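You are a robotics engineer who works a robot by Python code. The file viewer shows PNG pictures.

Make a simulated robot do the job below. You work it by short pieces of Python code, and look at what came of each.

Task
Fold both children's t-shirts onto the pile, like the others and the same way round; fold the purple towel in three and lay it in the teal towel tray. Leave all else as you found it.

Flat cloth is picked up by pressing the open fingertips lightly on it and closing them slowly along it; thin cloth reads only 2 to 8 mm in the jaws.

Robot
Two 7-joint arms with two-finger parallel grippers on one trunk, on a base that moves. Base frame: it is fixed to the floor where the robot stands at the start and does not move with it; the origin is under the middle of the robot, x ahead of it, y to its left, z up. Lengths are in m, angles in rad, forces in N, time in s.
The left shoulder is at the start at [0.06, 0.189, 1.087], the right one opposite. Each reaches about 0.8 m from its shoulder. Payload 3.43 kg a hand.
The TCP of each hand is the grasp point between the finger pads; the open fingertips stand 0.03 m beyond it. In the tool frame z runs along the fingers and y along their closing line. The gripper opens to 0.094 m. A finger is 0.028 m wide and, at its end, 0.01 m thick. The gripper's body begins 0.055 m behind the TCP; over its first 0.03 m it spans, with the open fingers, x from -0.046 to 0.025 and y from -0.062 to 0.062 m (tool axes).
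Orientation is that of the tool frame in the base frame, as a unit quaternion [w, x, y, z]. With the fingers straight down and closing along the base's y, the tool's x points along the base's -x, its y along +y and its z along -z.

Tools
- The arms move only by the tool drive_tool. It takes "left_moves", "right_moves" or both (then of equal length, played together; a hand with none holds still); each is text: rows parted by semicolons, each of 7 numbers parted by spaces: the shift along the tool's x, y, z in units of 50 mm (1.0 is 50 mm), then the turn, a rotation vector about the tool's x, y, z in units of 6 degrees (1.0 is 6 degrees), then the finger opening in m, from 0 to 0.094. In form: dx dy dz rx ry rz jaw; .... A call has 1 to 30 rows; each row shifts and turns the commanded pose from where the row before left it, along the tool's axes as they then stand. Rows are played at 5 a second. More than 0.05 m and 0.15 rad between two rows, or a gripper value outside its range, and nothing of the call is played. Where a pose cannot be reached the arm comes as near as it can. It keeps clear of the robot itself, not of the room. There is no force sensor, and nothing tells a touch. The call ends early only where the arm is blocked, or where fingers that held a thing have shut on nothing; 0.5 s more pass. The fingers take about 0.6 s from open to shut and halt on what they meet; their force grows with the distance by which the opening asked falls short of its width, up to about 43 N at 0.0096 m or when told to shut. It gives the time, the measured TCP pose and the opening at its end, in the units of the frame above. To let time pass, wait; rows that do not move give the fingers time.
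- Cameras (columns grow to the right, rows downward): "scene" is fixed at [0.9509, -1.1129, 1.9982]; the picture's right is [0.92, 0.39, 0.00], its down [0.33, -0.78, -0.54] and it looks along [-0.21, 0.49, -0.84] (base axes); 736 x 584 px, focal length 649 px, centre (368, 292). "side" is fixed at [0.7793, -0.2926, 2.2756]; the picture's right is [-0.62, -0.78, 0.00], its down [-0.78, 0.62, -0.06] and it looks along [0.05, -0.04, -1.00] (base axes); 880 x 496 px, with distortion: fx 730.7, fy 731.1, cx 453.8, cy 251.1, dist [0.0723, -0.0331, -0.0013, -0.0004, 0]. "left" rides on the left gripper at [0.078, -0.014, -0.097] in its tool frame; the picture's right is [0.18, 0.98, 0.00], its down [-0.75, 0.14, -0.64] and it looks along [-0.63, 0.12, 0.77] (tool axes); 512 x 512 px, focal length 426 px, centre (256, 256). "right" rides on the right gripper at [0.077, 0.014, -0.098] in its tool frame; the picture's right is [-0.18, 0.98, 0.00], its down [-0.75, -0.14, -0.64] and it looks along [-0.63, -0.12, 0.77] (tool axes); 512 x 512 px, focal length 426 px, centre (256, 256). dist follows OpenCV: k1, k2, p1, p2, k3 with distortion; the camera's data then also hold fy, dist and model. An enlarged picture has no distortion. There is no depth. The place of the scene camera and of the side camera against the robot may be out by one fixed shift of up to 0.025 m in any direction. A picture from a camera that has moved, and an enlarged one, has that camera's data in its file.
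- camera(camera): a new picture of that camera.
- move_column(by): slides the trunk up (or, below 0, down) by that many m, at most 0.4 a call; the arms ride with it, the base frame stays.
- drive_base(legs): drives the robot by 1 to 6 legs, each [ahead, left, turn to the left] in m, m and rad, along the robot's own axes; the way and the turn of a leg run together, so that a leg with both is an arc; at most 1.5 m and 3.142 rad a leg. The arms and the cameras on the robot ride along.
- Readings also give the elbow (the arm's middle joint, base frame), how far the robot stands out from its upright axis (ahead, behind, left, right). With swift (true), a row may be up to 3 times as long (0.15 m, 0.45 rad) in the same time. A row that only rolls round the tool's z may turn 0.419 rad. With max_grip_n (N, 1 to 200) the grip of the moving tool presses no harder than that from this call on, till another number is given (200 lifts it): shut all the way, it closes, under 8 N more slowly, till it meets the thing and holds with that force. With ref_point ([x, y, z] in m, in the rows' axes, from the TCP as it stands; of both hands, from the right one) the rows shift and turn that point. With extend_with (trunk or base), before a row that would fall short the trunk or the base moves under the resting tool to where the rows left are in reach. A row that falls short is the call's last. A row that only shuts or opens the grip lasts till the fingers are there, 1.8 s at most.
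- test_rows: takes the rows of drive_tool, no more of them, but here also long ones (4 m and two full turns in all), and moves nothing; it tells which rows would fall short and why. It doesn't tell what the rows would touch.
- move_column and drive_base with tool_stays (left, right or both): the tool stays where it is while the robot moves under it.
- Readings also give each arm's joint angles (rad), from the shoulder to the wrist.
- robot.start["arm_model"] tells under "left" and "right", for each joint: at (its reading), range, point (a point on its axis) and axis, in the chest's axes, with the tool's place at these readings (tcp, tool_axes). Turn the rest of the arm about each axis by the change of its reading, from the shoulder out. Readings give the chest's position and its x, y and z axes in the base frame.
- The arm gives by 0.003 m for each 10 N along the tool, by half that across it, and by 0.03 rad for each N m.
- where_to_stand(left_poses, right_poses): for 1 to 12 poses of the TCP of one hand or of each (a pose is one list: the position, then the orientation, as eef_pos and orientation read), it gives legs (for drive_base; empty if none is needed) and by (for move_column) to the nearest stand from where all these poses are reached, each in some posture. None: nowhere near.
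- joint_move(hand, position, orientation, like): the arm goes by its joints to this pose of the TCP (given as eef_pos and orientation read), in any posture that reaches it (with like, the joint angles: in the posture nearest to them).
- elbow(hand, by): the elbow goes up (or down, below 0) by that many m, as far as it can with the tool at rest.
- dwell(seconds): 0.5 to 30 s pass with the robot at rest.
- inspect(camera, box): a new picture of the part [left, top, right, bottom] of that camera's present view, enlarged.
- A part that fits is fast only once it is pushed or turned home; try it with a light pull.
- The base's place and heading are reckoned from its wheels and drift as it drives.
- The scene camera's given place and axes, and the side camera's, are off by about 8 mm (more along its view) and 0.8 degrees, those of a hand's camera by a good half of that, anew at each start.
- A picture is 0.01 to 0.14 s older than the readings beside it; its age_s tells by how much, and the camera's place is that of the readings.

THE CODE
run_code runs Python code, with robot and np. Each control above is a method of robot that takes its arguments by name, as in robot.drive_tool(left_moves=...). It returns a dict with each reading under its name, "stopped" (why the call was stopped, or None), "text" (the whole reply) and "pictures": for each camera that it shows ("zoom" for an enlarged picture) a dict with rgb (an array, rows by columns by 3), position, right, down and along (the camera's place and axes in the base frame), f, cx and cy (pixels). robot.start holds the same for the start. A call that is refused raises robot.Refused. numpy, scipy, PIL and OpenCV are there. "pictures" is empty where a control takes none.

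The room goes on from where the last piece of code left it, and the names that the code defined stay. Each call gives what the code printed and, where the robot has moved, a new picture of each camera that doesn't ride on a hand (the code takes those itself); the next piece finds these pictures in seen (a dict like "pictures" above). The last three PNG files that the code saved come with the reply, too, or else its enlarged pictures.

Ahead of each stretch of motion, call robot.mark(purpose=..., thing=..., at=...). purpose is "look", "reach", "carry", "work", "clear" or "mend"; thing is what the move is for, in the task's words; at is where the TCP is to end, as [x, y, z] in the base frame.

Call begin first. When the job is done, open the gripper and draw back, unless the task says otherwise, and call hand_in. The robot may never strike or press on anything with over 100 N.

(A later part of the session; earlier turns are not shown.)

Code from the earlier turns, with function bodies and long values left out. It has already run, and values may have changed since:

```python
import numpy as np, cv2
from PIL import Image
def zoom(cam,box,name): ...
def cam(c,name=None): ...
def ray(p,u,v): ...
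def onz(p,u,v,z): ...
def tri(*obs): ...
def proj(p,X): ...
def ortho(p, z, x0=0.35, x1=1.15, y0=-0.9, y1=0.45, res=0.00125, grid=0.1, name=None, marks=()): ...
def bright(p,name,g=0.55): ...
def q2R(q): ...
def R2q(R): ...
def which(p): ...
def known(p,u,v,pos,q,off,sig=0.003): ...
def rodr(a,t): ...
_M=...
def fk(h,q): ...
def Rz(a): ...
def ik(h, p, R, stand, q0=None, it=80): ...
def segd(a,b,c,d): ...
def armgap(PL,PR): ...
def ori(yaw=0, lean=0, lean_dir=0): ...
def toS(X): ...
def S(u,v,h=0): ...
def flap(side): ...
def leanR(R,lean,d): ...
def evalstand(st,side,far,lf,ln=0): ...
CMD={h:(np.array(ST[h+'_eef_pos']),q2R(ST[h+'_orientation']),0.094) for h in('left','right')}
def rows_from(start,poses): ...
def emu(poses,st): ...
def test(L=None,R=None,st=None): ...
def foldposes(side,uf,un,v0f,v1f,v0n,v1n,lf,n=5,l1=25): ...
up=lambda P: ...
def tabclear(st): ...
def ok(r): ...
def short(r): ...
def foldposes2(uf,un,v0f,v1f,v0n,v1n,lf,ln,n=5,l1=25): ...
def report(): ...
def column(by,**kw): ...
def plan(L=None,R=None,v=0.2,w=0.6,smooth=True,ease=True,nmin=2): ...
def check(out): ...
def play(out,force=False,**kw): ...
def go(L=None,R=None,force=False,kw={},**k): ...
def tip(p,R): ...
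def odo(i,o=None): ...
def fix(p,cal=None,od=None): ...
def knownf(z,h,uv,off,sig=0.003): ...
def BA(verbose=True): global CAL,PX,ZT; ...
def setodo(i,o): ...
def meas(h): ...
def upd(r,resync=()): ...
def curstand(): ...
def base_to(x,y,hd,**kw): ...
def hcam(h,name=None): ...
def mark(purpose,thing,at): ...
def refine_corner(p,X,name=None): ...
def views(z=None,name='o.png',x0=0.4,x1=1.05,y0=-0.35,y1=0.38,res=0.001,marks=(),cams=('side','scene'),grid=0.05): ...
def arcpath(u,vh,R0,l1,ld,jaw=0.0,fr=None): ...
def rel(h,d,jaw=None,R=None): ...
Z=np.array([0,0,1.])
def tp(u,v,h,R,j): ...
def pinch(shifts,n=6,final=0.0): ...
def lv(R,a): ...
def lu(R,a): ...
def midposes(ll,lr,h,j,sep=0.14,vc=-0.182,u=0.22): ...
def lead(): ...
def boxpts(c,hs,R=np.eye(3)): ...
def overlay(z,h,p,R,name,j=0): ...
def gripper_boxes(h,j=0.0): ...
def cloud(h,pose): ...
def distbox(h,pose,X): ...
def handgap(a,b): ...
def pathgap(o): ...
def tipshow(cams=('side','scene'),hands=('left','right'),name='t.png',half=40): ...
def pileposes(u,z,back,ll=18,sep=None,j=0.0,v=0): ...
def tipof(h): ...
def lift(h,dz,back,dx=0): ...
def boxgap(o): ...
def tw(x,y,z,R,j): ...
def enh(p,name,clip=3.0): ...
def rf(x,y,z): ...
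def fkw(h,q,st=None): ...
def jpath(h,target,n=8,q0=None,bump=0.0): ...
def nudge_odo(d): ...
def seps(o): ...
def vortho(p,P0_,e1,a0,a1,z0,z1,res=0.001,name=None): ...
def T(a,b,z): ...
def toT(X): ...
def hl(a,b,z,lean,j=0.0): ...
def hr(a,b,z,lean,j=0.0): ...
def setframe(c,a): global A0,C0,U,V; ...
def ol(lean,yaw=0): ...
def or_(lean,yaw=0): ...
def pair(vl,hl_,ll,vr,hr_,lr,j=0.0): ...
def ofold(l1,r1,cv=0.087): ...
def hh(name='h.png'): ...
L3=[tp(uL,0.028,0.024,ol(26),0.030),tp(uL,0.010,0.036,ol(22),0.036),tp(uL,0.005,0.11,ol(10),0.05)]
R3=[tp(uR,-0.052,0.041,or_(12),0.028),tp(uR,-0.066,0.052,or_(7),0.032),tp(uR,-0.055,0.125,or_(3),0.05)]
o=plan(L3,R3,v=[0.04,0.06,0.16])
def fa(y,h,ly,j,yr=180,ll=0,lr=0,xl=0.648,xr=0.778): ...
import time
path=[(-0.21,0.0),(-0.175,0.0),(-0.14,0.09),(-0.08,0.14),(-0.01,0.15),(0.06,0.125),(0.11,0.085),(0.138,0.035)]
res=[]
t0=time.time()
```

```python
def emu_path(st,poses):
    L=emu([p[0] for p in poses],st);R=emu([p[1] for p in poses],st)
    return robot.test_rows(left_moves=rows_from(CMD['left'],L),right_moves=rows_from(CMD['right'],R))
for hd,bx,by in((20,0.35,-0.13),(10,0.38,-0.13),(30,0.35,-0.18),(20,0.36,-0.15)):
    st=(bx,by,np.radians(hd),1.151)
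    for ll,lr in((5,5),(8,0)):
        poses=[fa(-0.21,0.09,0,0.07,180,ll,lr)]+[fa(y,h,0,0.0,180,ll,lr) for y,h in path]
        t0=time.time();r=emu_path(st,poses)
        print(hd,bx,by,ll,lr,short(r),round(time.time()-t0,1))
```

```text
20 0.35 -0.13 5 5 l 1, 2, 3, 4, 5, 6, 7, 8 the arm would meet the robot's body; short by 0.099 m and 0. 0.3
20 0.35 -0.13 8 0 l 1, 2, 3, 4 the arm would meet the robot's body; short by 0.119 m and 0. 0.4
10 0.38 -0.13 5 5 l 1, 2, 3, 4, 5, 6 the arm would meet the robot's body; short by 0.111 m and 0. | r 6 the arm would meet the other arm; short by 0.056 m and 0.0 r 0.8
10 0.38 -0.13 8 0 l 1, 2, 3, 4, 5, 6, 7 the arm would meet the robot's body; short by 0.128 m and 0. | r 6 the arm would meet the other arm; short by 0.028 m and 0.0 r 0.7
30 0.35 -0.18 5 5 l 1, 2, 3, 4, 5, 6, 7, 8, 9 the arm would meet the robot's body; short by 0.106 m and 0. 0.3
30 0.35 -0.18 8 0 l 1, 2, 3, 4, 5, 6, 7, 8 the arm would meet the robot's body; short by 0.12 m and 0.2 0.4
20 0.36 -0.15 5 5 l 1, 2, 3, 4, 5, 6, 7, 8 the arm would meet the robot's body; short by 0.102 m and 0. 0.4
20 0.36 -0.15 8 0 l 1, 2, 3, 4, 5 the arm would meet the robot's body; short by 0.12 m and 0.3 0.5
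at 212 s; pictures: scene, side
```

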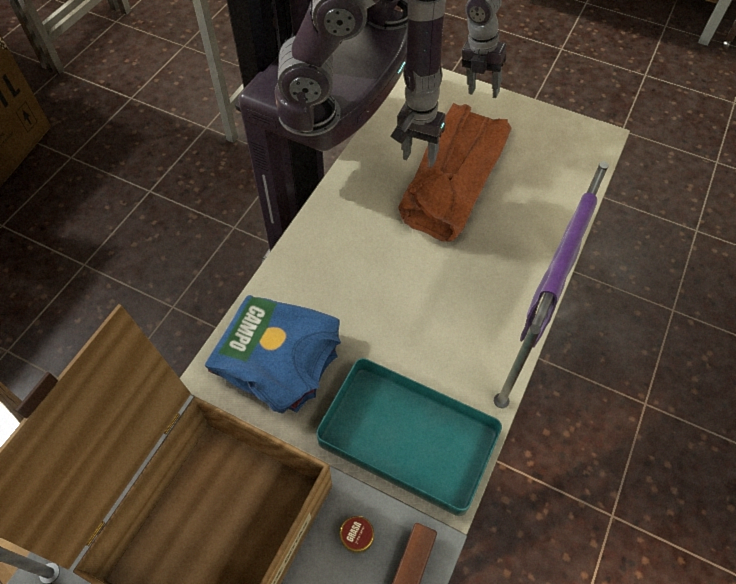

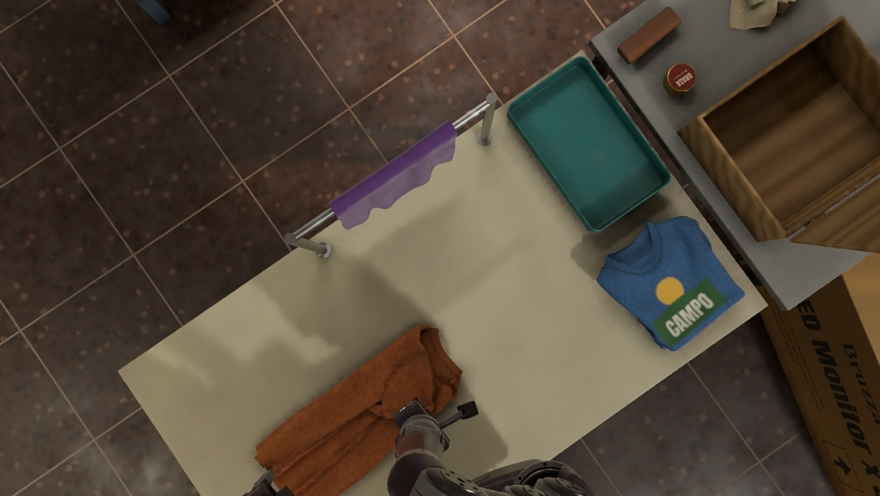

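```python
for hd,bx,by,dy in((40,0.28,-0.33,0.22),(50,0.28,-0.35,0.24),(30,0.27,-0.30,0.22),(35,0.26,-0.30,0.2),(45,0.30,-0.36,0.24)):
    st=(bx,by,np.radians(hd),1.151)
    for ll,lr in((3,3),):
        poses=[fa(-0.21,0.09,0,0.07,180,ll,lr),fa(-0.21,0.0,4,0.07,180,ll,lr),fa(-0.175,0.0,0,0.0,180,ll,lr),fa(-0.135,0.13,0,0,180,ll,lr),fa(0.11-dy,0.10,0,0,180,ll,lr),fa(0.14-dy,0.035,-5,0,180,ll,lr),fa(0.20-dy,0.08,0,0.05,180,ll,lr)]
        t0=time.time();r=emu_path(st,poses)
        print(hd,bx,by,ll,lr,short(r),round(time.time()-t0,1),np.round(tabclear(st),3),np.round(tabclear((bx,by+dy,st[2])),3))
```

```text
40 0.28 -0.33 3 3 l 1, 2 the arm would meet the other arm; short by 0.052 m and 0.122 0.3 [0.117 0.078] [0.135 0.091]
50 0.28 -0.35 3 3 l 1 the arm would meet the other arm; short by 0.032 m and 0.052 0.2 [0.071 0.053] [0.161 0.067]
30 0.27 -0.3 3 3 l 1, 2 the arm would meet the other arm; short by 0.073 m and 0.227 | r 7 joint 6 at its end (1 is at the shoulder 0.3 [0.171 0.116] [0.089 0.129]
35 0.26 -0.3 3 3 l 1, 2 the arm would meet the other arm; short by 0.1 m and 0.244 r | r 7 joint 6 at its end (1 is at the shoulder 0.4 [0.166 0.113] [0.127 0.124]
45 0.3 -0.36 3 3 l 1 the arm would meet the other arm; short by 0.03 m and 0.07 r 0.2 [0.067 0.044] [0.142 0.058]
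at 212 s; pictures: scene, side
```

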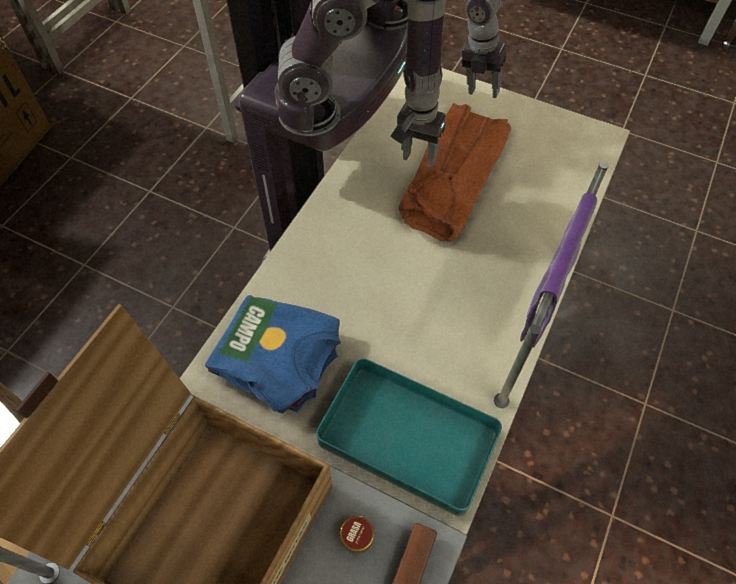

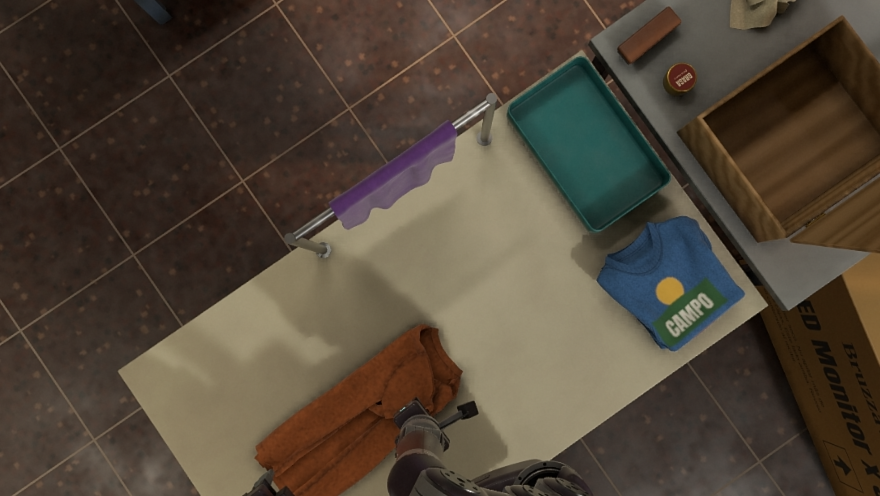

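```python
def emu_seq(st,hover,rest,ql0=None,qr0=None,n=12,verbose=True):
    hl_,hr_=emu([hover[0]],st)[0],emu([hover[1]],st)[0]
    Lp,ql=jpath('left',hl_,n,ql0);Rp,qr=jpath('right',hr_,n,qr0)
    L=Lp+emu([p[0] for p in rest],st);R=Rp+emu([p[1] for p in rest],st)
    r=robot.test_rows(left_moves=rows_from(CMD['left'],L),right_moves=rows_from(CMD['right'],R))
    if verbose: print(np.round(ql,2),np.round(qr,2),'gap',pathgap({'left':L,'right':R}),'minz',round(min(min(p[0][2] for p in Lp),min(p[0][2] for p in Rp)),3))
    return r
for hd,bx,by,dy in((45,0.29,-0.35,0.23),(50,0.28,-0.35,0.23),(52,0.29,-0.33,0.22)):
    st=(bx,by,np.radians(hd),1.151);ll=lr=3
    poses=[fa(-0.21,0.09,0,0.07,180,ll,lr),fa(-0.21,0.0,4,0.07,180,ll,lr),fa(-0.175,0.0,0,0.0,180,ll,lr),fa(-0.135,0.13,0,0,180,ll,lr),fa(0.11-dy,0.10,0,0,180,ll,lr),fa(0.14-dy,0.035,-5,0,180,ll,lr),fa(0.20-dy,0.08,0,0.05,180,ll,lr)]
    r=emu_seq(st,poses[0],poses[1:],[-0.8,0.6,0.8,1.6,0,0.3,0.0],[-0.3,0.6,0.5,1.6,0,0.4,-2.3])
    print(hd,bx,by,short(r))
```

```text
[-0.87  0.64  0.55  1.34 -0.01  0.56  0.09] [ 0.17  0.6   0.47  1.6   0.06  0.52 -2.58] gap 0.042 minz 0.901
45 0.29 -0.35 OK
[-0.93  0.72  0.49  1.24 -0.    0.63  0.06] [ 0.29  0.58  0.49  1.62  0.06  0.51 -2.61] gap 0.042 minz 0.901
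50 0.28 -0.35 OK
[-1.    0.71  0.5   1.26 -0.01  0.62  0.1 ] [ 0.37  0.51  0.53  1.7   0.06  0.44 -2.66] gap 0.041 minz 0.901
52 0.29 -0.33 OK
at 212 s; pictures: scene, side
```

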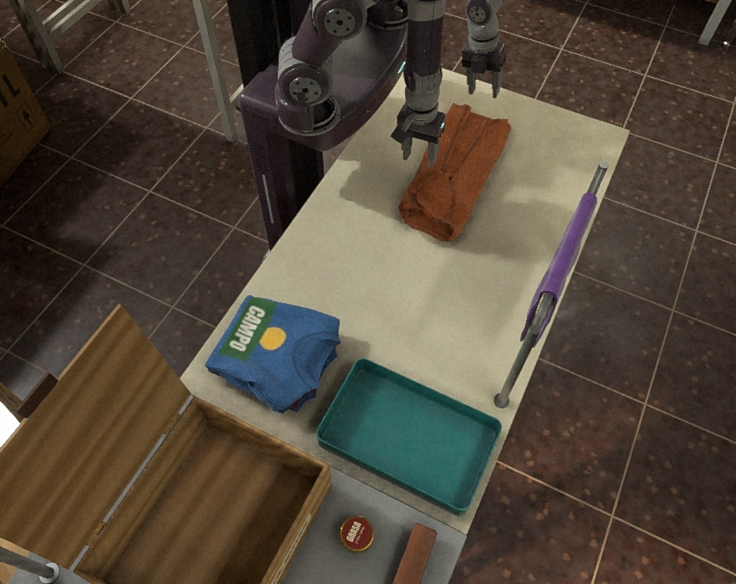

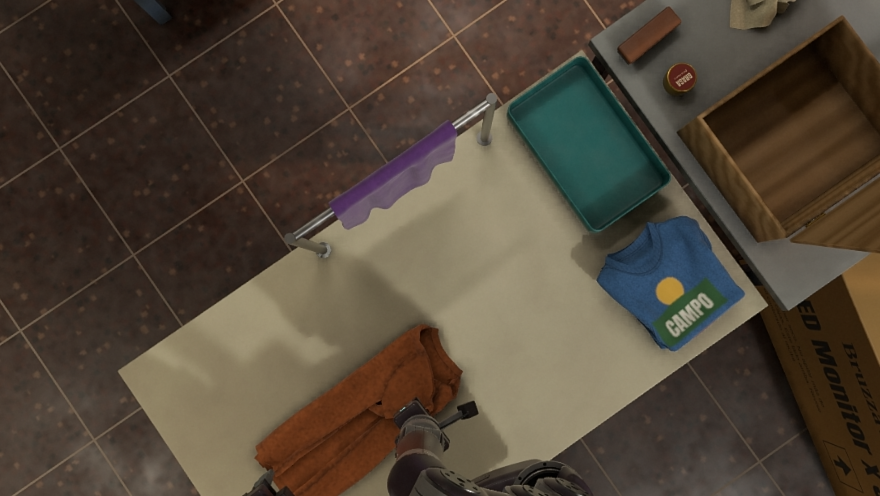

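```python
def basepath(x,y,hd,c=None,n=11):
    c=c or curstand();dh=np.radians(hd)-c[2];d=Rz(-c[2]-dh/2)[:2,:2]@(np.array([x,y])-c[:2])/np.sinc(dh/2/np.pi);out=[]
    for f in np.linspace(0,1,n):
        p=np.array(c[:2])+Rz(c[2]+f*dh/2)[:2,:2]@d*f*np.sinc(f*dh/2/np.pi);out.append((p[0],p[1],c[2]+f*dh,c[3]))
    return out
bp=basepath(0.29,-0.35,45)
g=np.array([tabclear(s) for s in bp]);print(g.min(0))
st=bp[-1]
a,b=fa(-0.21,0.09,0,0.07,180,3,3)
print(np.round(ik('right',b[0],b[1],st,[0.17,0.6,0.47,1.6,0,0.5,-2.58])[2],2))
if g.min()>0.025:
    mark('reach','orange t-shirt: its shoulders',b[0])
    base_to(0.29,-0.35,45);report()
    tipshow()
```

```text
[0.0633 0.055 ]
[[ 0.46 -0.44  1.05]
 [ 0.46 -0.44  1.15]
 [ 0.54 -0.39  1.28]
 [ 0.66 -0.3   1.33]
 [ 0.72 -0.26  1.27]
 [ 0.79 -0.21  1.11]
 [ 0.79 -0.21  1.04]
 [ 0.78 -0.21  0.96]
 [ 0.78 -0.21  0.87]
 [ 0.85 -0.21  1.  ]]
t 215.2 stopped None base [0.2873, -0.3448, 0.755] chest z 1.1516
left [0.3651 0.0228 0.9196] err mm [0. 0. 0.] ang 0.0 jaw 0.0504 q [0.101, 0.073, 0.787, 2.169, -0.117, -0.063, -1.494]
right [ 0.5378 -0.2138  0.9356] err mm [0. 0. 0.] ang 0.0 jaw 0.0494 q [-0.501, 0.454, 0.115, 2.531, -1.854, 0.023, 0.723]
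{('left', 'side'): np.float64(0.315), ('left', 'scene'): np.float64(0.356), ('right', 'side'): np.float64(0.296), ('right', 'scene'): np.float64(0.31)} mm/px
at 215 s; pictures: scene, side, t.png
```

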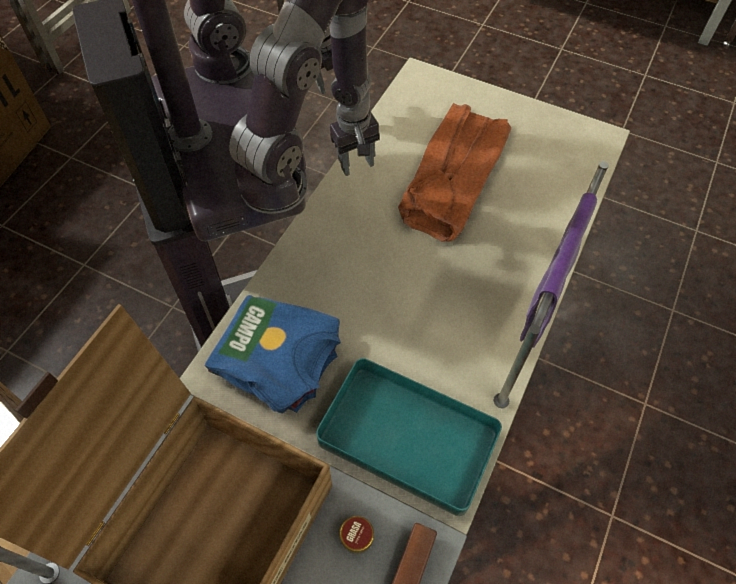

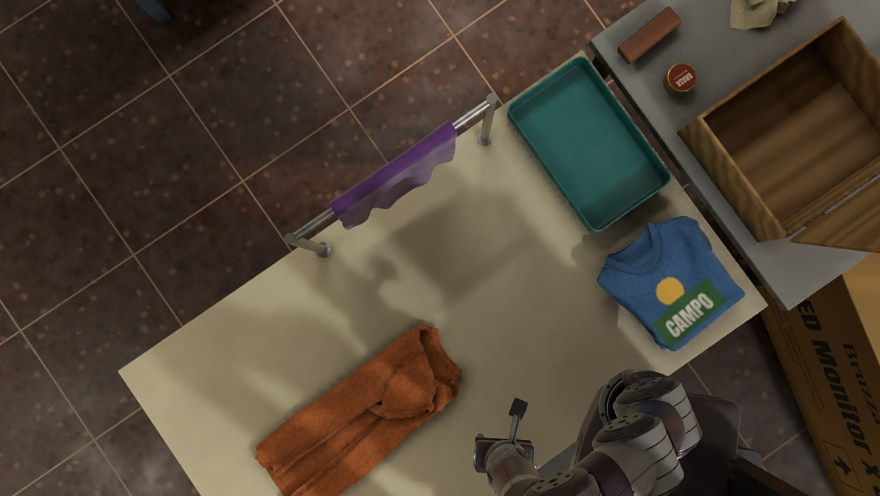

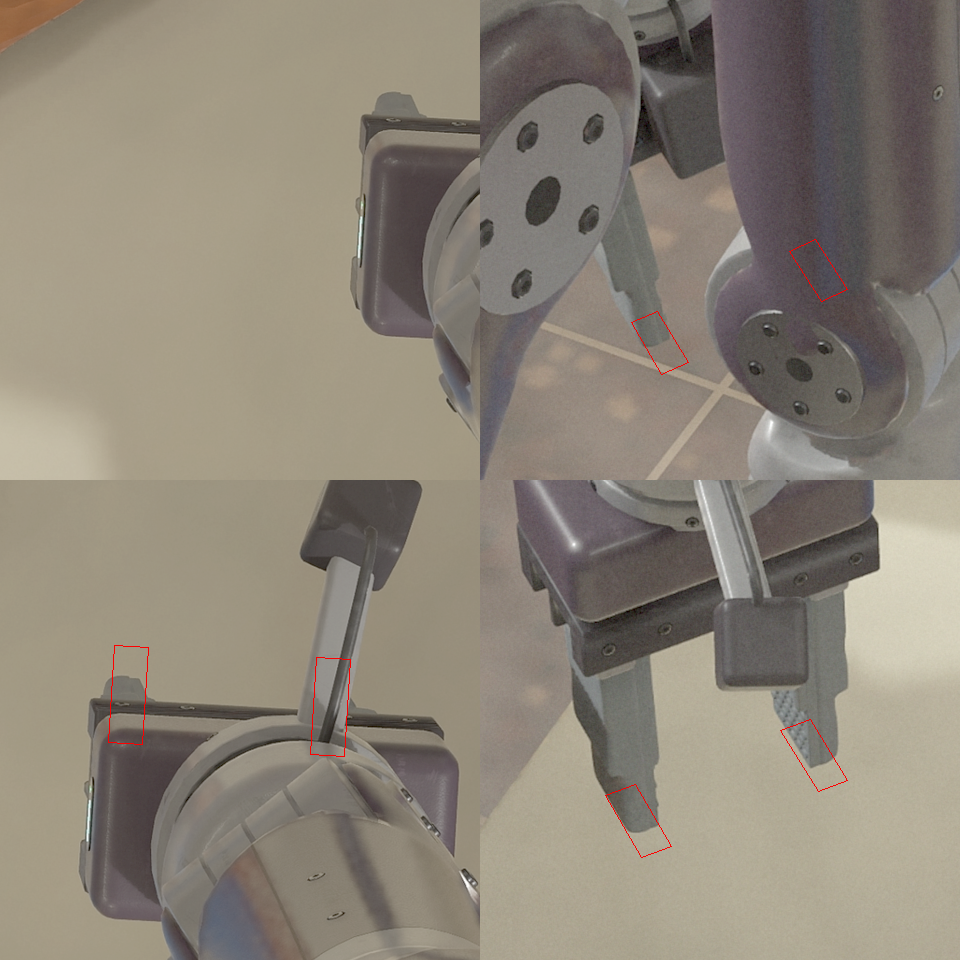

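```python
P=views(z=0.79,x0=0.58,x1=0.85,y0=-0.28,y1=0.24,res=0.0006,grid=0.025)
```

```text
at 215 s; pictures: o.png
```

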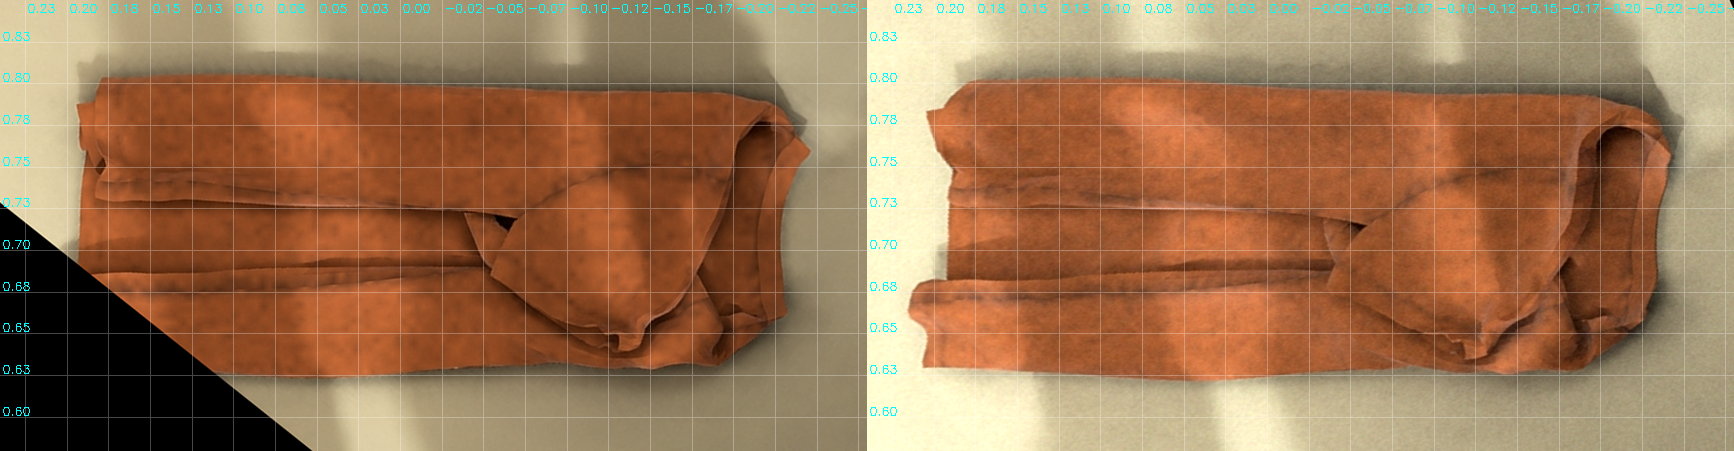

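```python
XL,XR=0.652,0.772
def fa(y,h,ly,j,ll=3,lr=3,dy=0.0,dx=0.0):
    Rl=leanR(ori(0,ll,0),ly,90);Rr=leanR(ori(180,lr,180),ly,90)
    return tw(XL+dx,y,ZT+h,Rl,j),tw(XR+dx,y+dy,ZT+h,Rr,j)
a,b=fa(-0.207,0.075,4,0.07,dy=-0.005)
Lp,ql=jpath('left',a,12,[-0.8,0.6,0.8,1.6,0,0.3,0.0]);Rp,qr=jpath('right',b,12,[-0.3,0.6,0.5,1.6,0,0.4,-2.3])
o=plan(Lp,Rp,v=0.22,w=0.65);print(len(o['left']),pathgap(o),min(p[0][2] for h in o for p in o[h]))
mark('reach','orange t-shirt: its shoulders',b[0])
play(o);report()
H=hh()
```

```text
11 0.031 0.8855798603261318
t 218.4 stopped None base [0.2873, -0.3449, 0.755] chest z 1.1533
left [ 0.6508 -0.2098  0.8857] err mm [ 0.4 -0.7  0.1] ang 0.2 jaw 0.0696 q [-0.887, 0.63, 0.667, 1.229, -0.143, 0.572, 0.236]
right [ 0.7732 -0.2148  0.8854] err mm [-0.3 -0.7 -0.2] ang 0.5 jaw 0.0696 q [0.18, 0.979, -0.241, 2.077, 0.283, 0.333, -2.819]
at 218 s; pictures: scene, side, h.png
```

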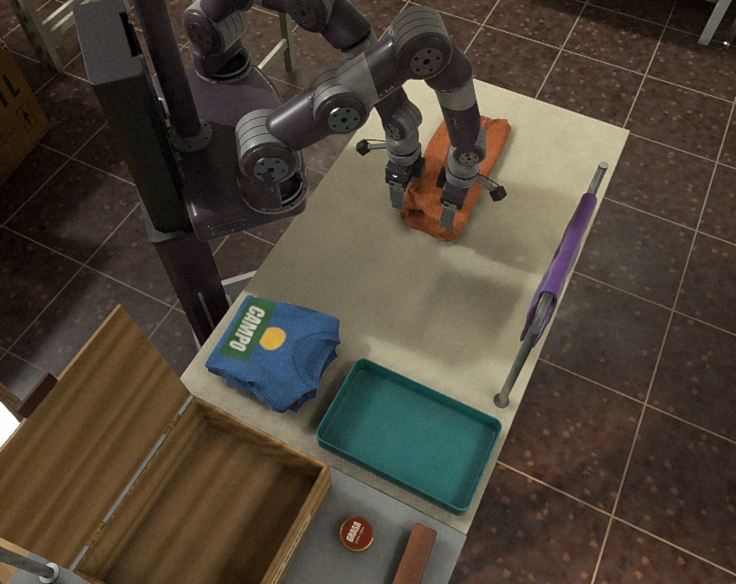

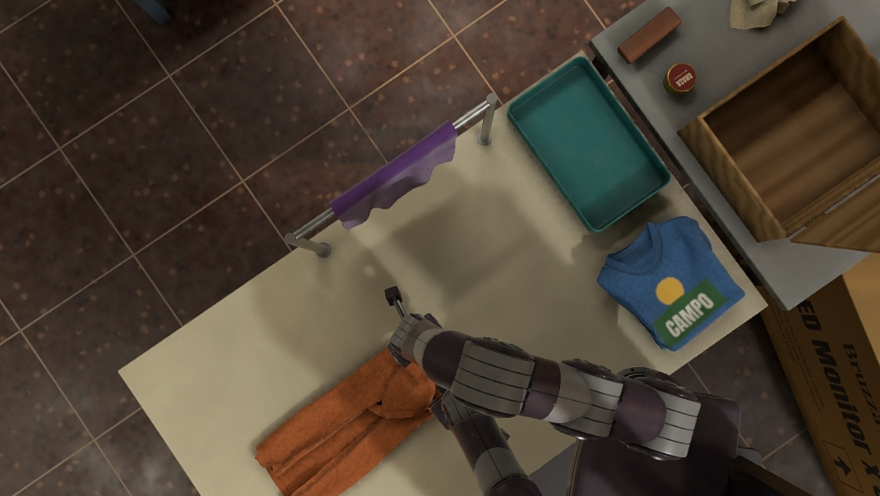

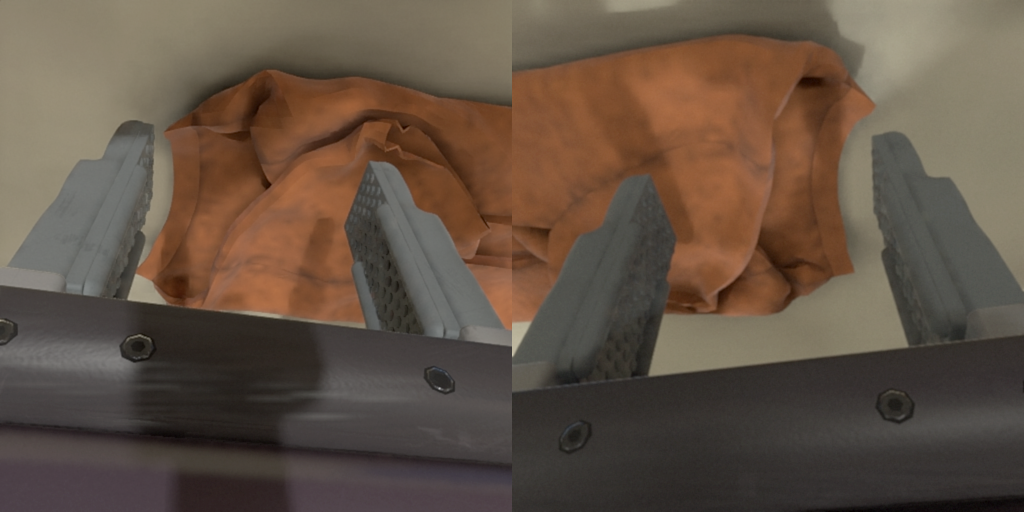

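```python
def landing(H,poses,name='l.png',zs=(0.0,0.02),sc=1.6):
    ims=[]
    for h,(p,R,j) in poses.items():
        F=fix(H[h]);im=cv2.resize((255*(H[h]['rgb']/255.)**0.7).astype(np.uint8),None,fx=sc,fy=sc,interpolation=cv2.INTER_CUBIC)
        for dz,col in zip(zs,((0,255,0),(0,160,255))):
            for s in(-1,1):
                w=j/2;q=proj(F,p+dz*Z+np.array([[-.009,s*w,.03],[.009,s*w,.03],[.009,s*(w+.01),.03],[-.009,s*(w+.01),.03]])@R.T)*sc
                cv2.polylines(im,[np.round(q).astype(np.int32)],True,col,1)
        ims.append(im[:int(400*sc)])
    Image.fromarray(np.hstack(ims)).save(name)
a,b=fa(-0.205,0.003,4,0.072,dy=-0.007)
landing(H,{'left':a,'right':b})
```

```text
at 218 s; pictures: l.png
```

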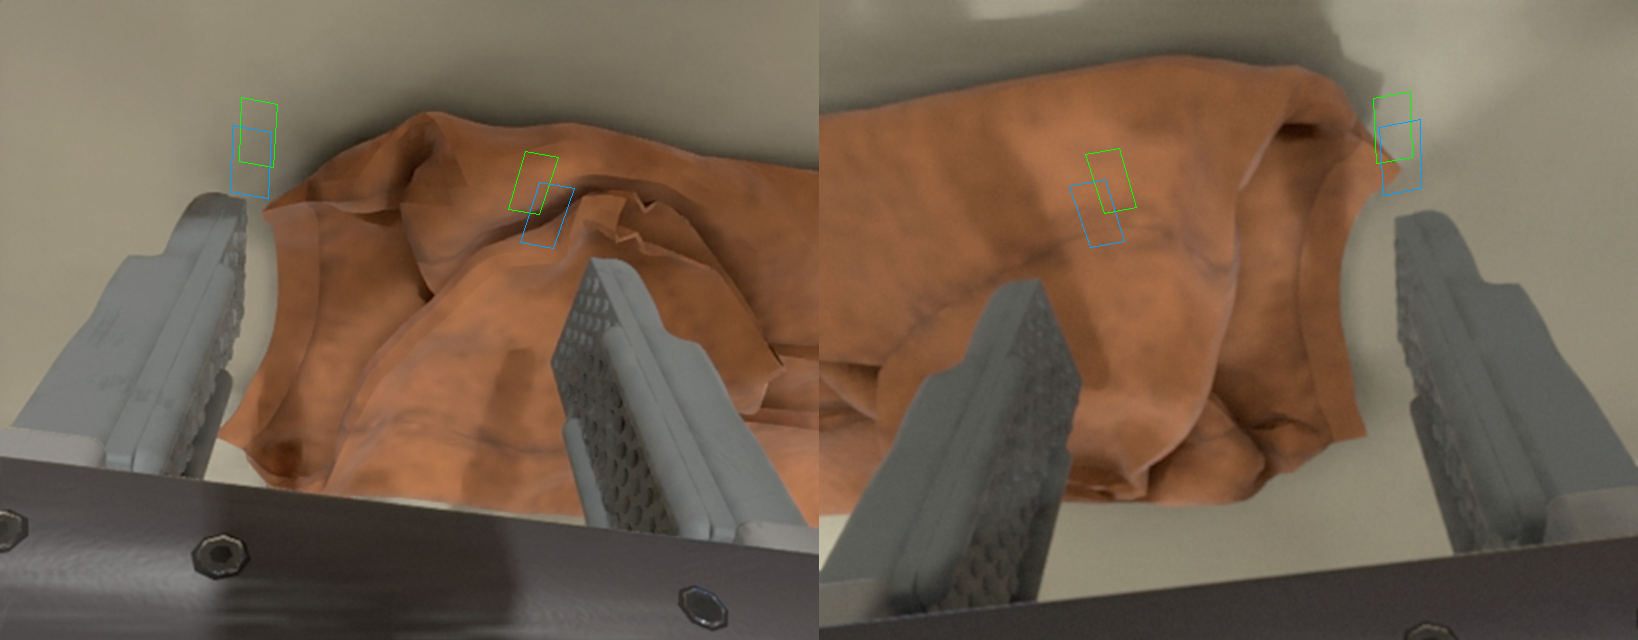

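```python
XR=0.774
a,b=fa(-0.205,0.003,4,0.072,dy=-0.010);b=(b[0],b[1],0.078)
a1,b1=[(p[0]+0.02*Z,p[1],p[2]) for p in (a,b)]
go([a1,a],[b1,b],v=[0.12,0.04]);report()
H=hh()
```

```text
t 220.3 stopped None base [0.2873, -0.3449, 0.755] chest z 1.1536
left [ 0.6499 -0.2079  0.8148] err mm [-0.5 -0.8  1.2] ang 0.1 jaw 0.0715 q [-0.881, 0.824, 0.681, 1.117, -0.164, 0.482, 0.253]
right [ 0.7752 -0.2182  0.8156] err mm [-0.4 -1.1  2. ] ang 0.4 jaw 0.0782 q [0.187, 1.154, -0.18, 1.962, 0.382, 0.223, -2.93]
at 220 s; pictures: scene, side, h.png
```

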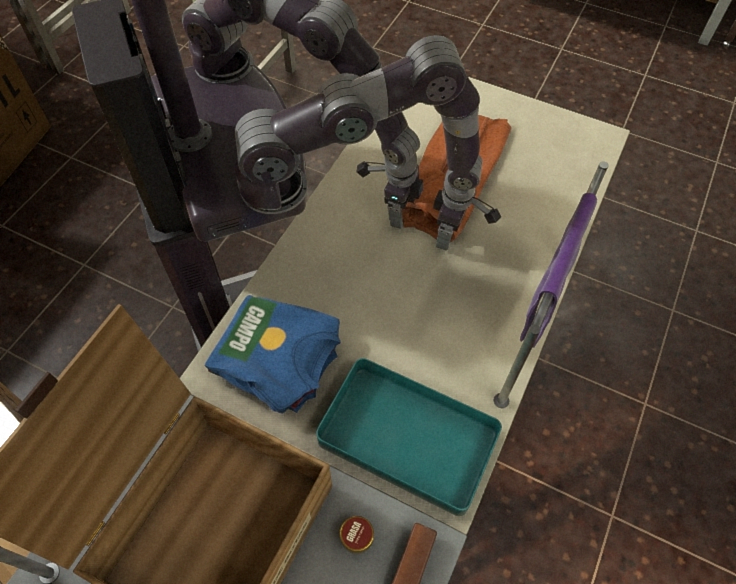

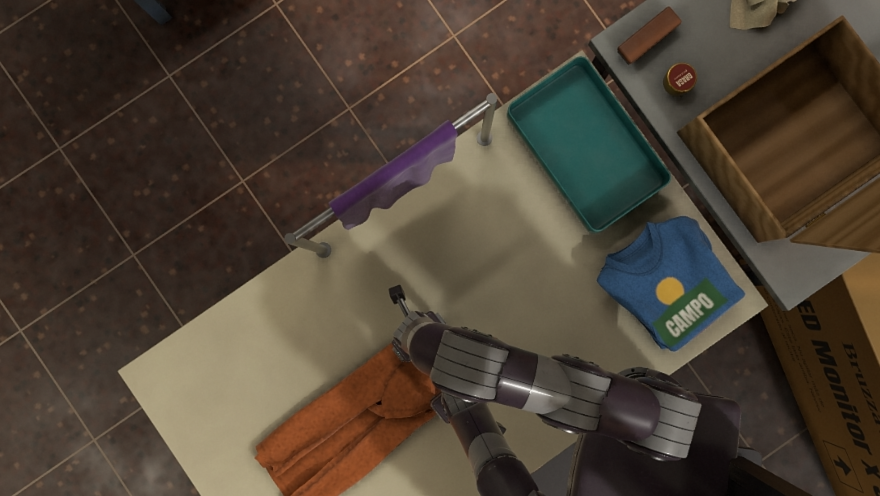

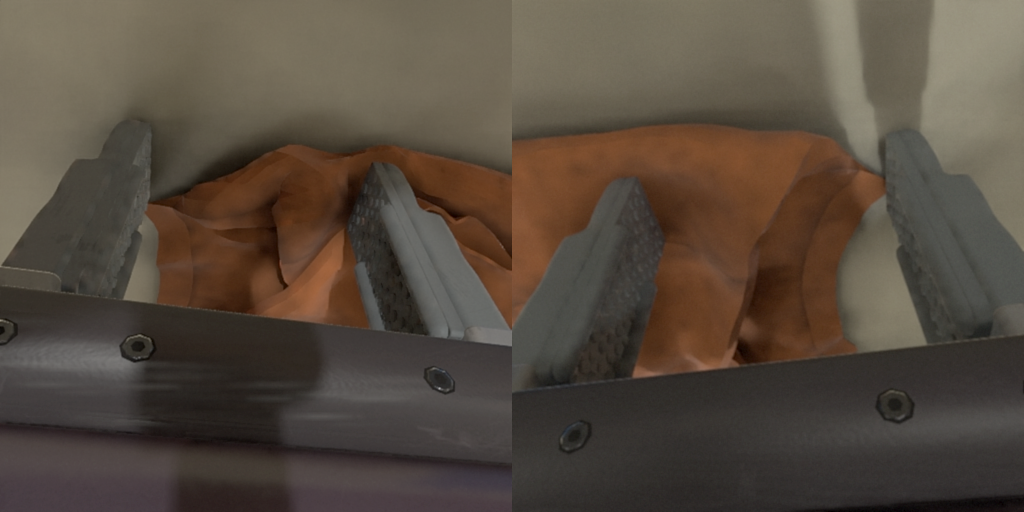

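```python
pinch({'left':np.array([0,0.031,-0.0005]),'right':np.array([0,0.035,0.0])},n=8)
report();H=hh()
print(tipof('left'),tipof('right'))
```

```text
STOPPED time: 222.9
left_eef_pos: [0.6516, -0.1737, 0.8161]
left_orientation: [0.028, 0.007, 0.999, 0.036]
left_gripper_width: 0.0127
left_joint angles: [-0.812, 0.81, 0.686, 1.134, -0.169, 0.463, 0.187]
left_elbow: [0.476, -0.181, 1.24]
right_eef_pos: [0.7753, -0.1813, 0.8169]
right_orientation: [-0.035, 0.999, -0.005, -0.025]
right_gripper_width: 0.0108
right_joint angles: [0.113, 1.18, -0.197, 1.883, 0.311, 0.284, -2.786]
right_elbow: [0.6982, -0.2608, 1.2731]
left joints allow a turn about the tool's z of: [3.142, -2.793]
right joints allow a turn about the tool's z of: [5.76, -0.175]
trunk travel left (down, up): [-0.726, 0.264]
robot x, y, heading: [0.2873, -0.3449, 0.755]
stands out: [0.53, 0.25, 0.28, 0.32]
chest position: [0.289, -0.3443, 1.1532]
chest axes: [[0.7249, 0.6888, -0.0016], [-0.6888, 0.7249, 0.0011], [0.0019, 0.0003, 1.0]]
stopped in row 8 (left hand): the held thing left the tool; the commanded pose is now the measured one
t 222.9 stopped stopped in row 8 (left hand): the held thing left the tool; the commanded pose is now the measured one base [0.2873, -0.3449, 0.755] chest z 1.1532
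left [ 0.6511 -0.1762  0.8161] err mm [0. 0. 0.] ang 0.0 jaw 0.0127 q [-0.812, 0.81, 0.686, 1.134, -0.169, 0.463, 0.187]
right [ 0.7749 -0.1827  0.8169] err mm [0. 0. 0.] ang 0.0 jaw 0.0108 q [0.113, 1.18, -0.197, 1.883, 0.311, 0.284, -2.786]
[ 0.6528 -0.1741  0.7862] [ 0.7733 -0.1806  0.787 ]
at 223 s; pictures: scene, side, h.png
```

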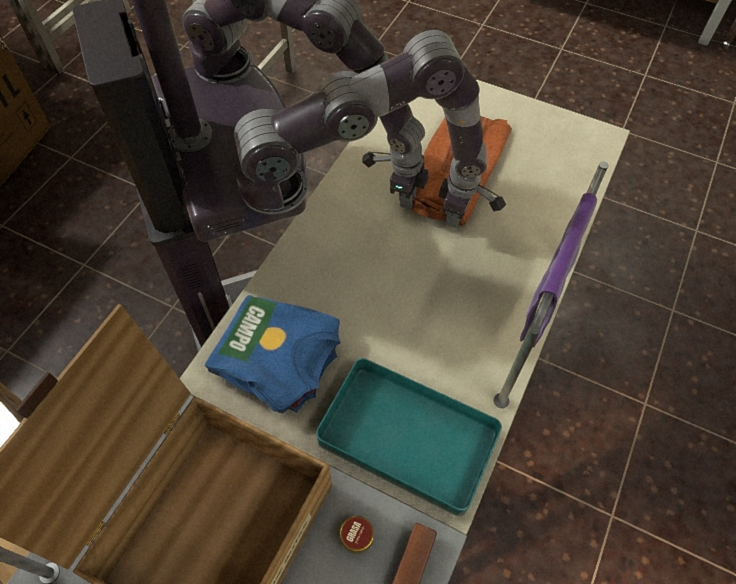

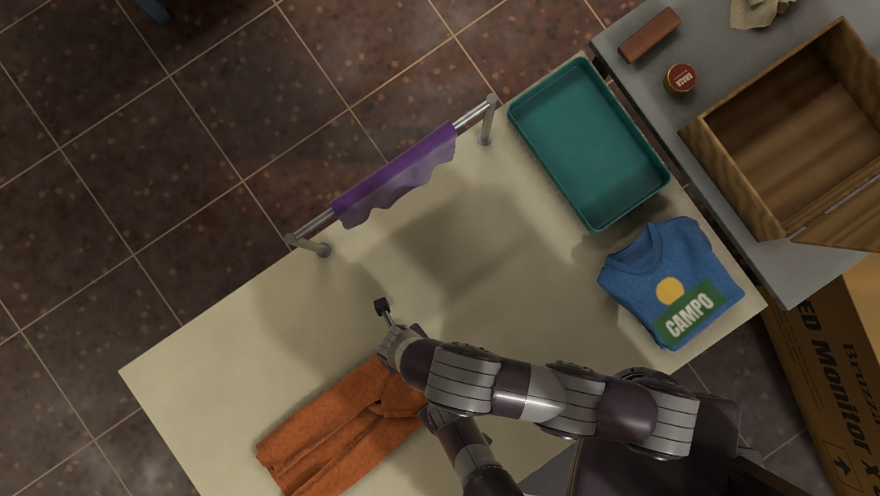

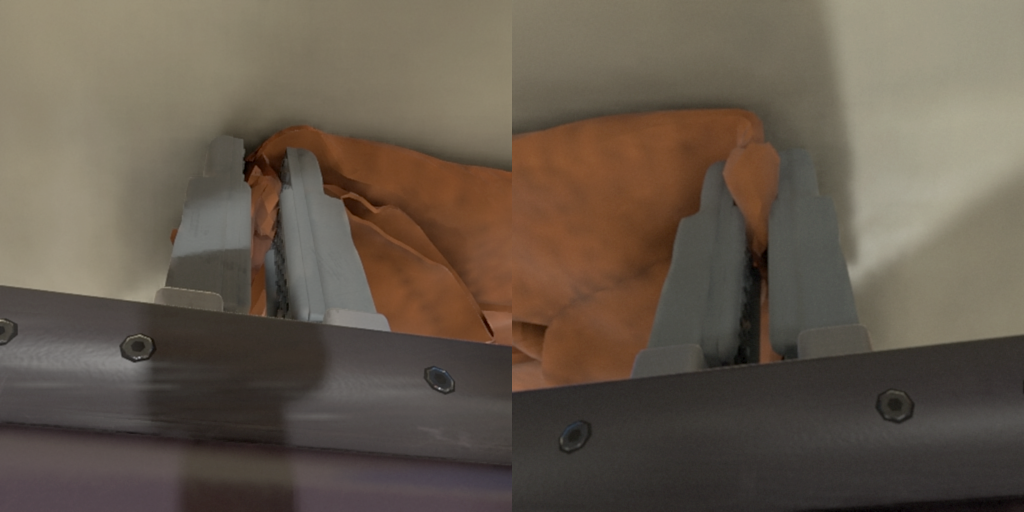

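```python
o={h:[(CMD[h][0]+np.array([0,0.001*(i+1),-0.0003*(i+1)]),CMD[h][1],0.0) for i in range(3)] for h in('left','right')}
play(o);report();H=hh()
print(tipof('left'),tipof('right'))
```

```text
t 223.9 stopped None base [0.2873, -0.3449, 0.755] chest z 1.1535
left [ 0.6514 -0.1746  0.8157] err mm [ 0.3 -1.4  0.5] ang 0.0 jaw 0.006 q [-0.806, 0.817, 0.682, 1.129, -0.168, 0.464, 0.18]
right [ 0.7749 -0.1805  0.8165] err mm [ 0.1 -0.8  0.5] ang 0.3 jaw 0.0077 q [0.11, 1.187, -0.199, 1.871, 0.307, 0.295, -2.779]
[ 0.6528 -0.1711  0.7853] [ 0.7733 -0.1776  0.7861]
at 224 s; pictures: scene, side, h.png
```

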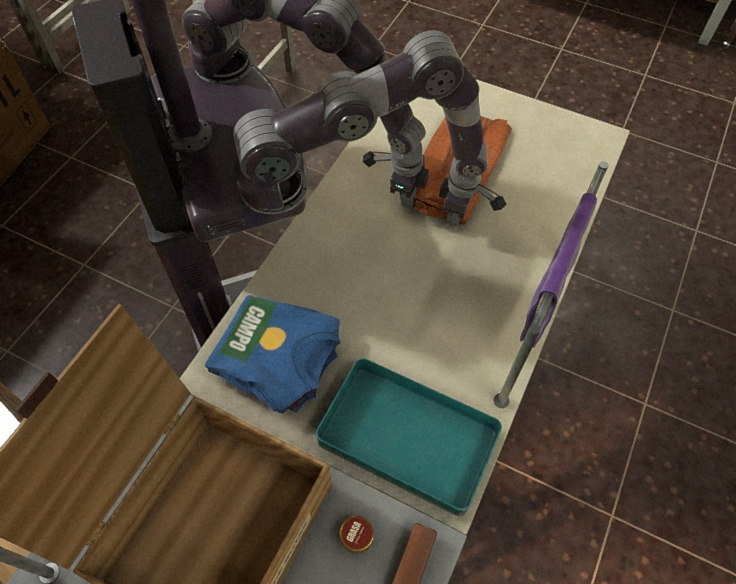

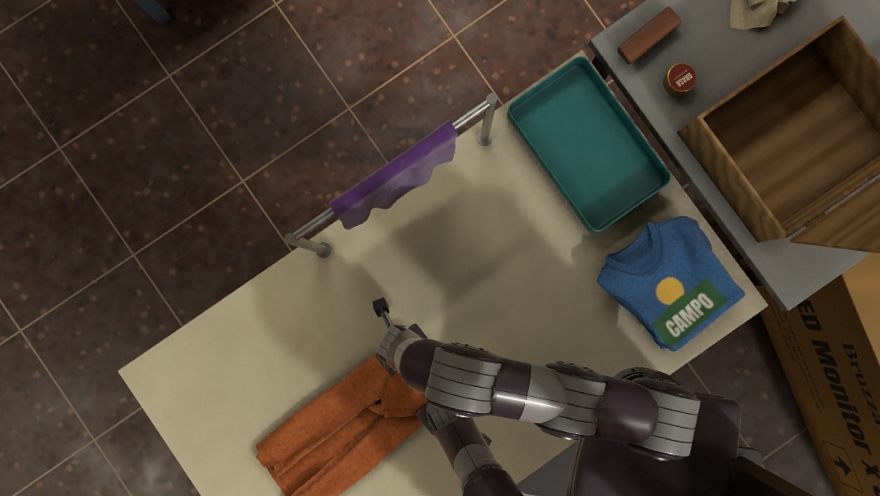

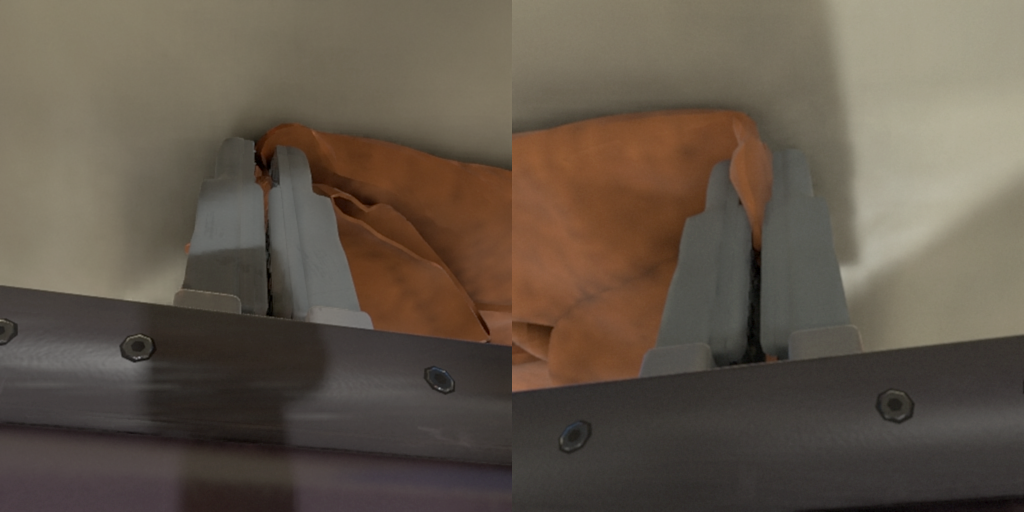

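```python
XL,XR=0.6528,0.7733
up_=[fa(-0.166,0.04,2,0.0,dy=-0.006),fa(-0.145,0.082,0,0.0,dy=-0.006),fa(-0.11,0.115,-3,0.0,dy=-0.006)]
dn_=[fa(0.115-0.19,0.085,-8,0.0,dy=0.006),fa(0.137-0.19,0.04,-10,0.0,dy=0.006),fa(0.18-0.19,0.06,-5,0.05,dy=0.006)]
print(short(test([p[0] for p in up_+dn_],[p[1] for p in up_+dn_])))
mark('work','orange t-shirt: fold shoulders to hem',S(0.05,0.06,0.07))
if go([p[0] for p in up_],[p[1] for p in up_],v=0.12):
    report();H=hh()
    P=views(z=0.79,x0=0.55,x1=0.9,y0=-0.30,y1=0.28,res=0.0008,grid=0.05)
```

```text
r 5, 6 joint 6 at its end (1 is at the shoulder
t 226.3 stopped None base [0.2873, -0.3449, 0.755] chest z 1.1534
left [ 0.6511 -0.1084  0.9252] err mm [-0.2  0.  -0.4] ang 0.3 jaw 0.0055 q [-0.604, 0.565, 0.613, 1.269, 0.091, 0.651, -0.239]
right [ 0.7751 -0.1149  0.9249] err mm [ 0.3 -0.5 -0.7] ang 0.4 jaw 0.0074 q [-0.044, 1.054, -0.293, 1.719, 0.003, 0.73, -2.332]
at 227 s; pictures: scene, side, h.png, o.png
```

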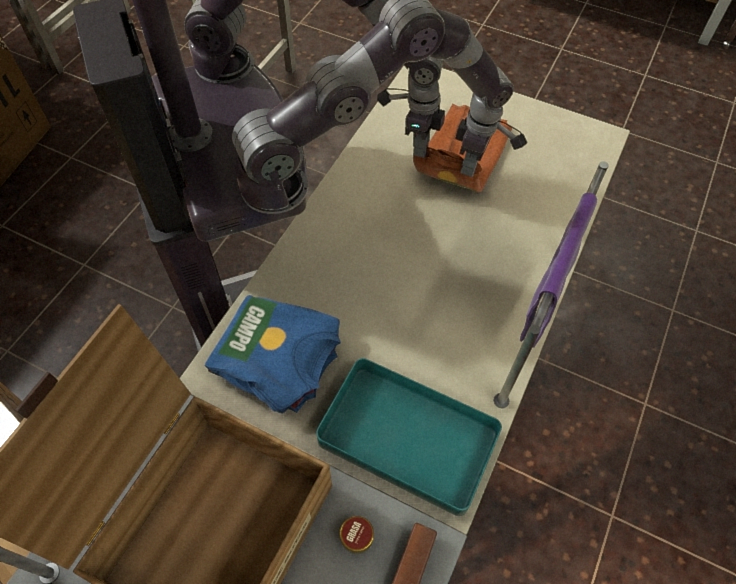

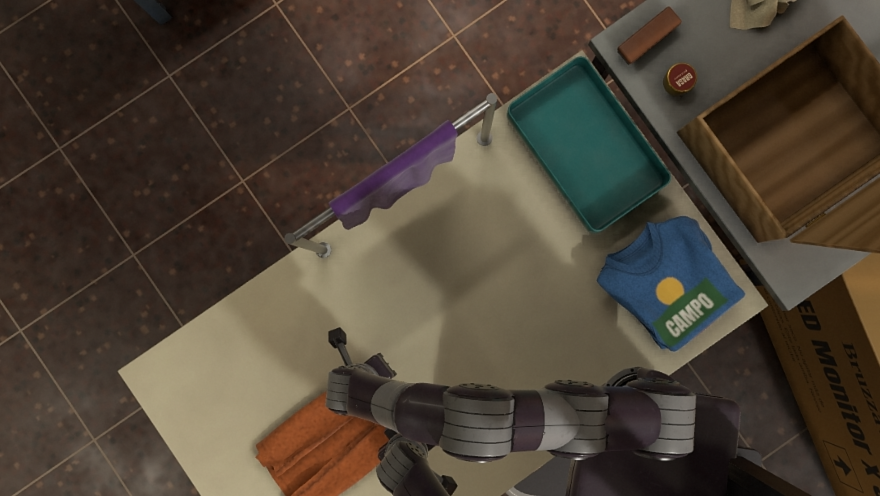

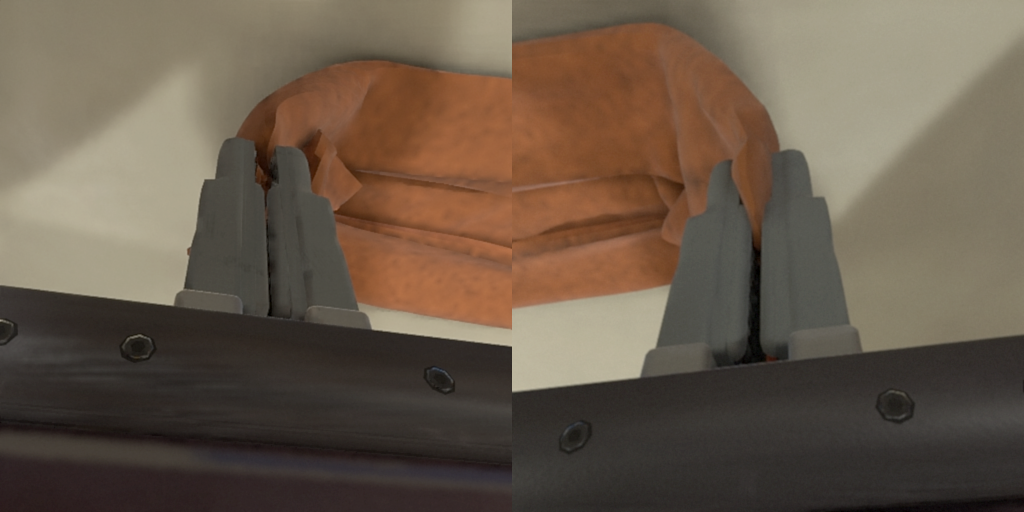

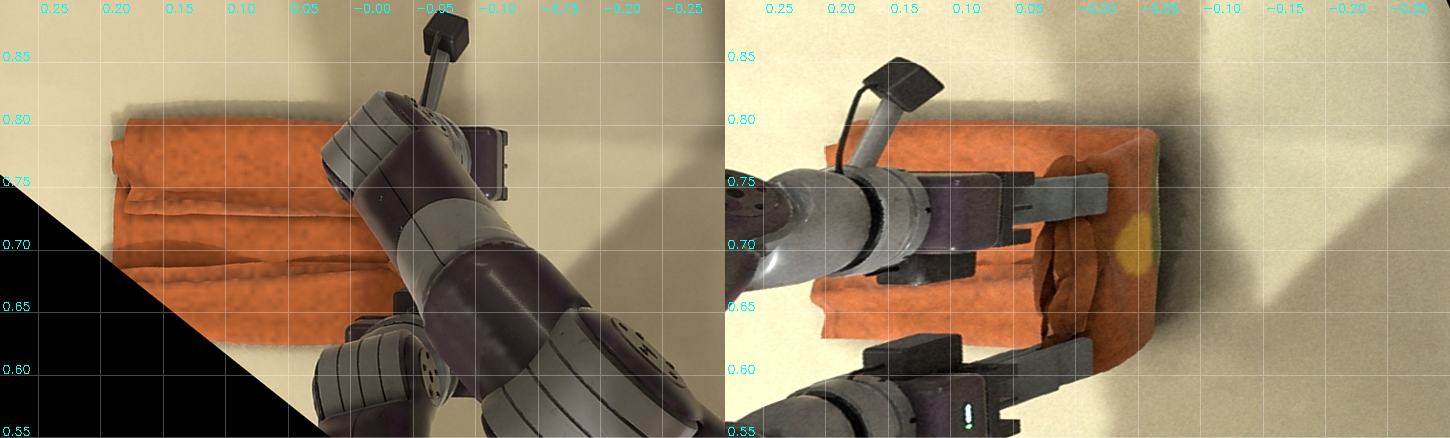

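```python
DY=0.195
for ly in(-6,-3,0):
    dn_=[fa(0.118-DY,0.082,ly,0.0,dy=0.004),fa(0.137-DY,0.04,ly,0.0,dy=0.006),fa(0.175-DY,0.06,ly+5,0.05,dy=0.006)]
    print(ly,short(test([p[0] for p in dn_],[p[1] for p in dn_])))
c=curstand();print(c,tabclear((c[0]+0.002,c[1]+DY,c[2])))
base_to(c[0]+0.002,c[1]+DY,np.degrees(c[2]));report()
H=hh()
P=views(z=0.79,x0=0.55,x1=0.9,y0=-0.20,y1=0.33,res=0.0008,grid=0.05)
print(tipof('left'),tipof('right'))
```

```text
-6 OK
-3 OK
0 OK
(np.float64(0.2883674130866241), np.float64(-0.3507277274111931), np.float64(0.7641119727891476), 1.1534) (np.float64(0.17029935717075564), np.float64(0.06887233033631535))
t 229.2 stopped None base [0.2881, -0.1479, 0.756] chest z 1.1533
left [0.6543 0.087  0.9253] err mm [0. 0. 0.] ang 0.0 jaw 0.0055 q [-0.6, 0.564, 0.614, 1.269, 0.103, 0.651, -0.251]
right [0.778  0.0811 0.9244] err mm [0. 0. 0.] ang 0.0 jaw 0.0074 q [-0.044, 1.056, -0.293, 1.717, 0.003, 0.73, -2.33]
[0.6559 0.0854 0.8954] [0.7765 0.0796 0.8945]
at 230 s; pictures: scene, side, h.png, o.png
```

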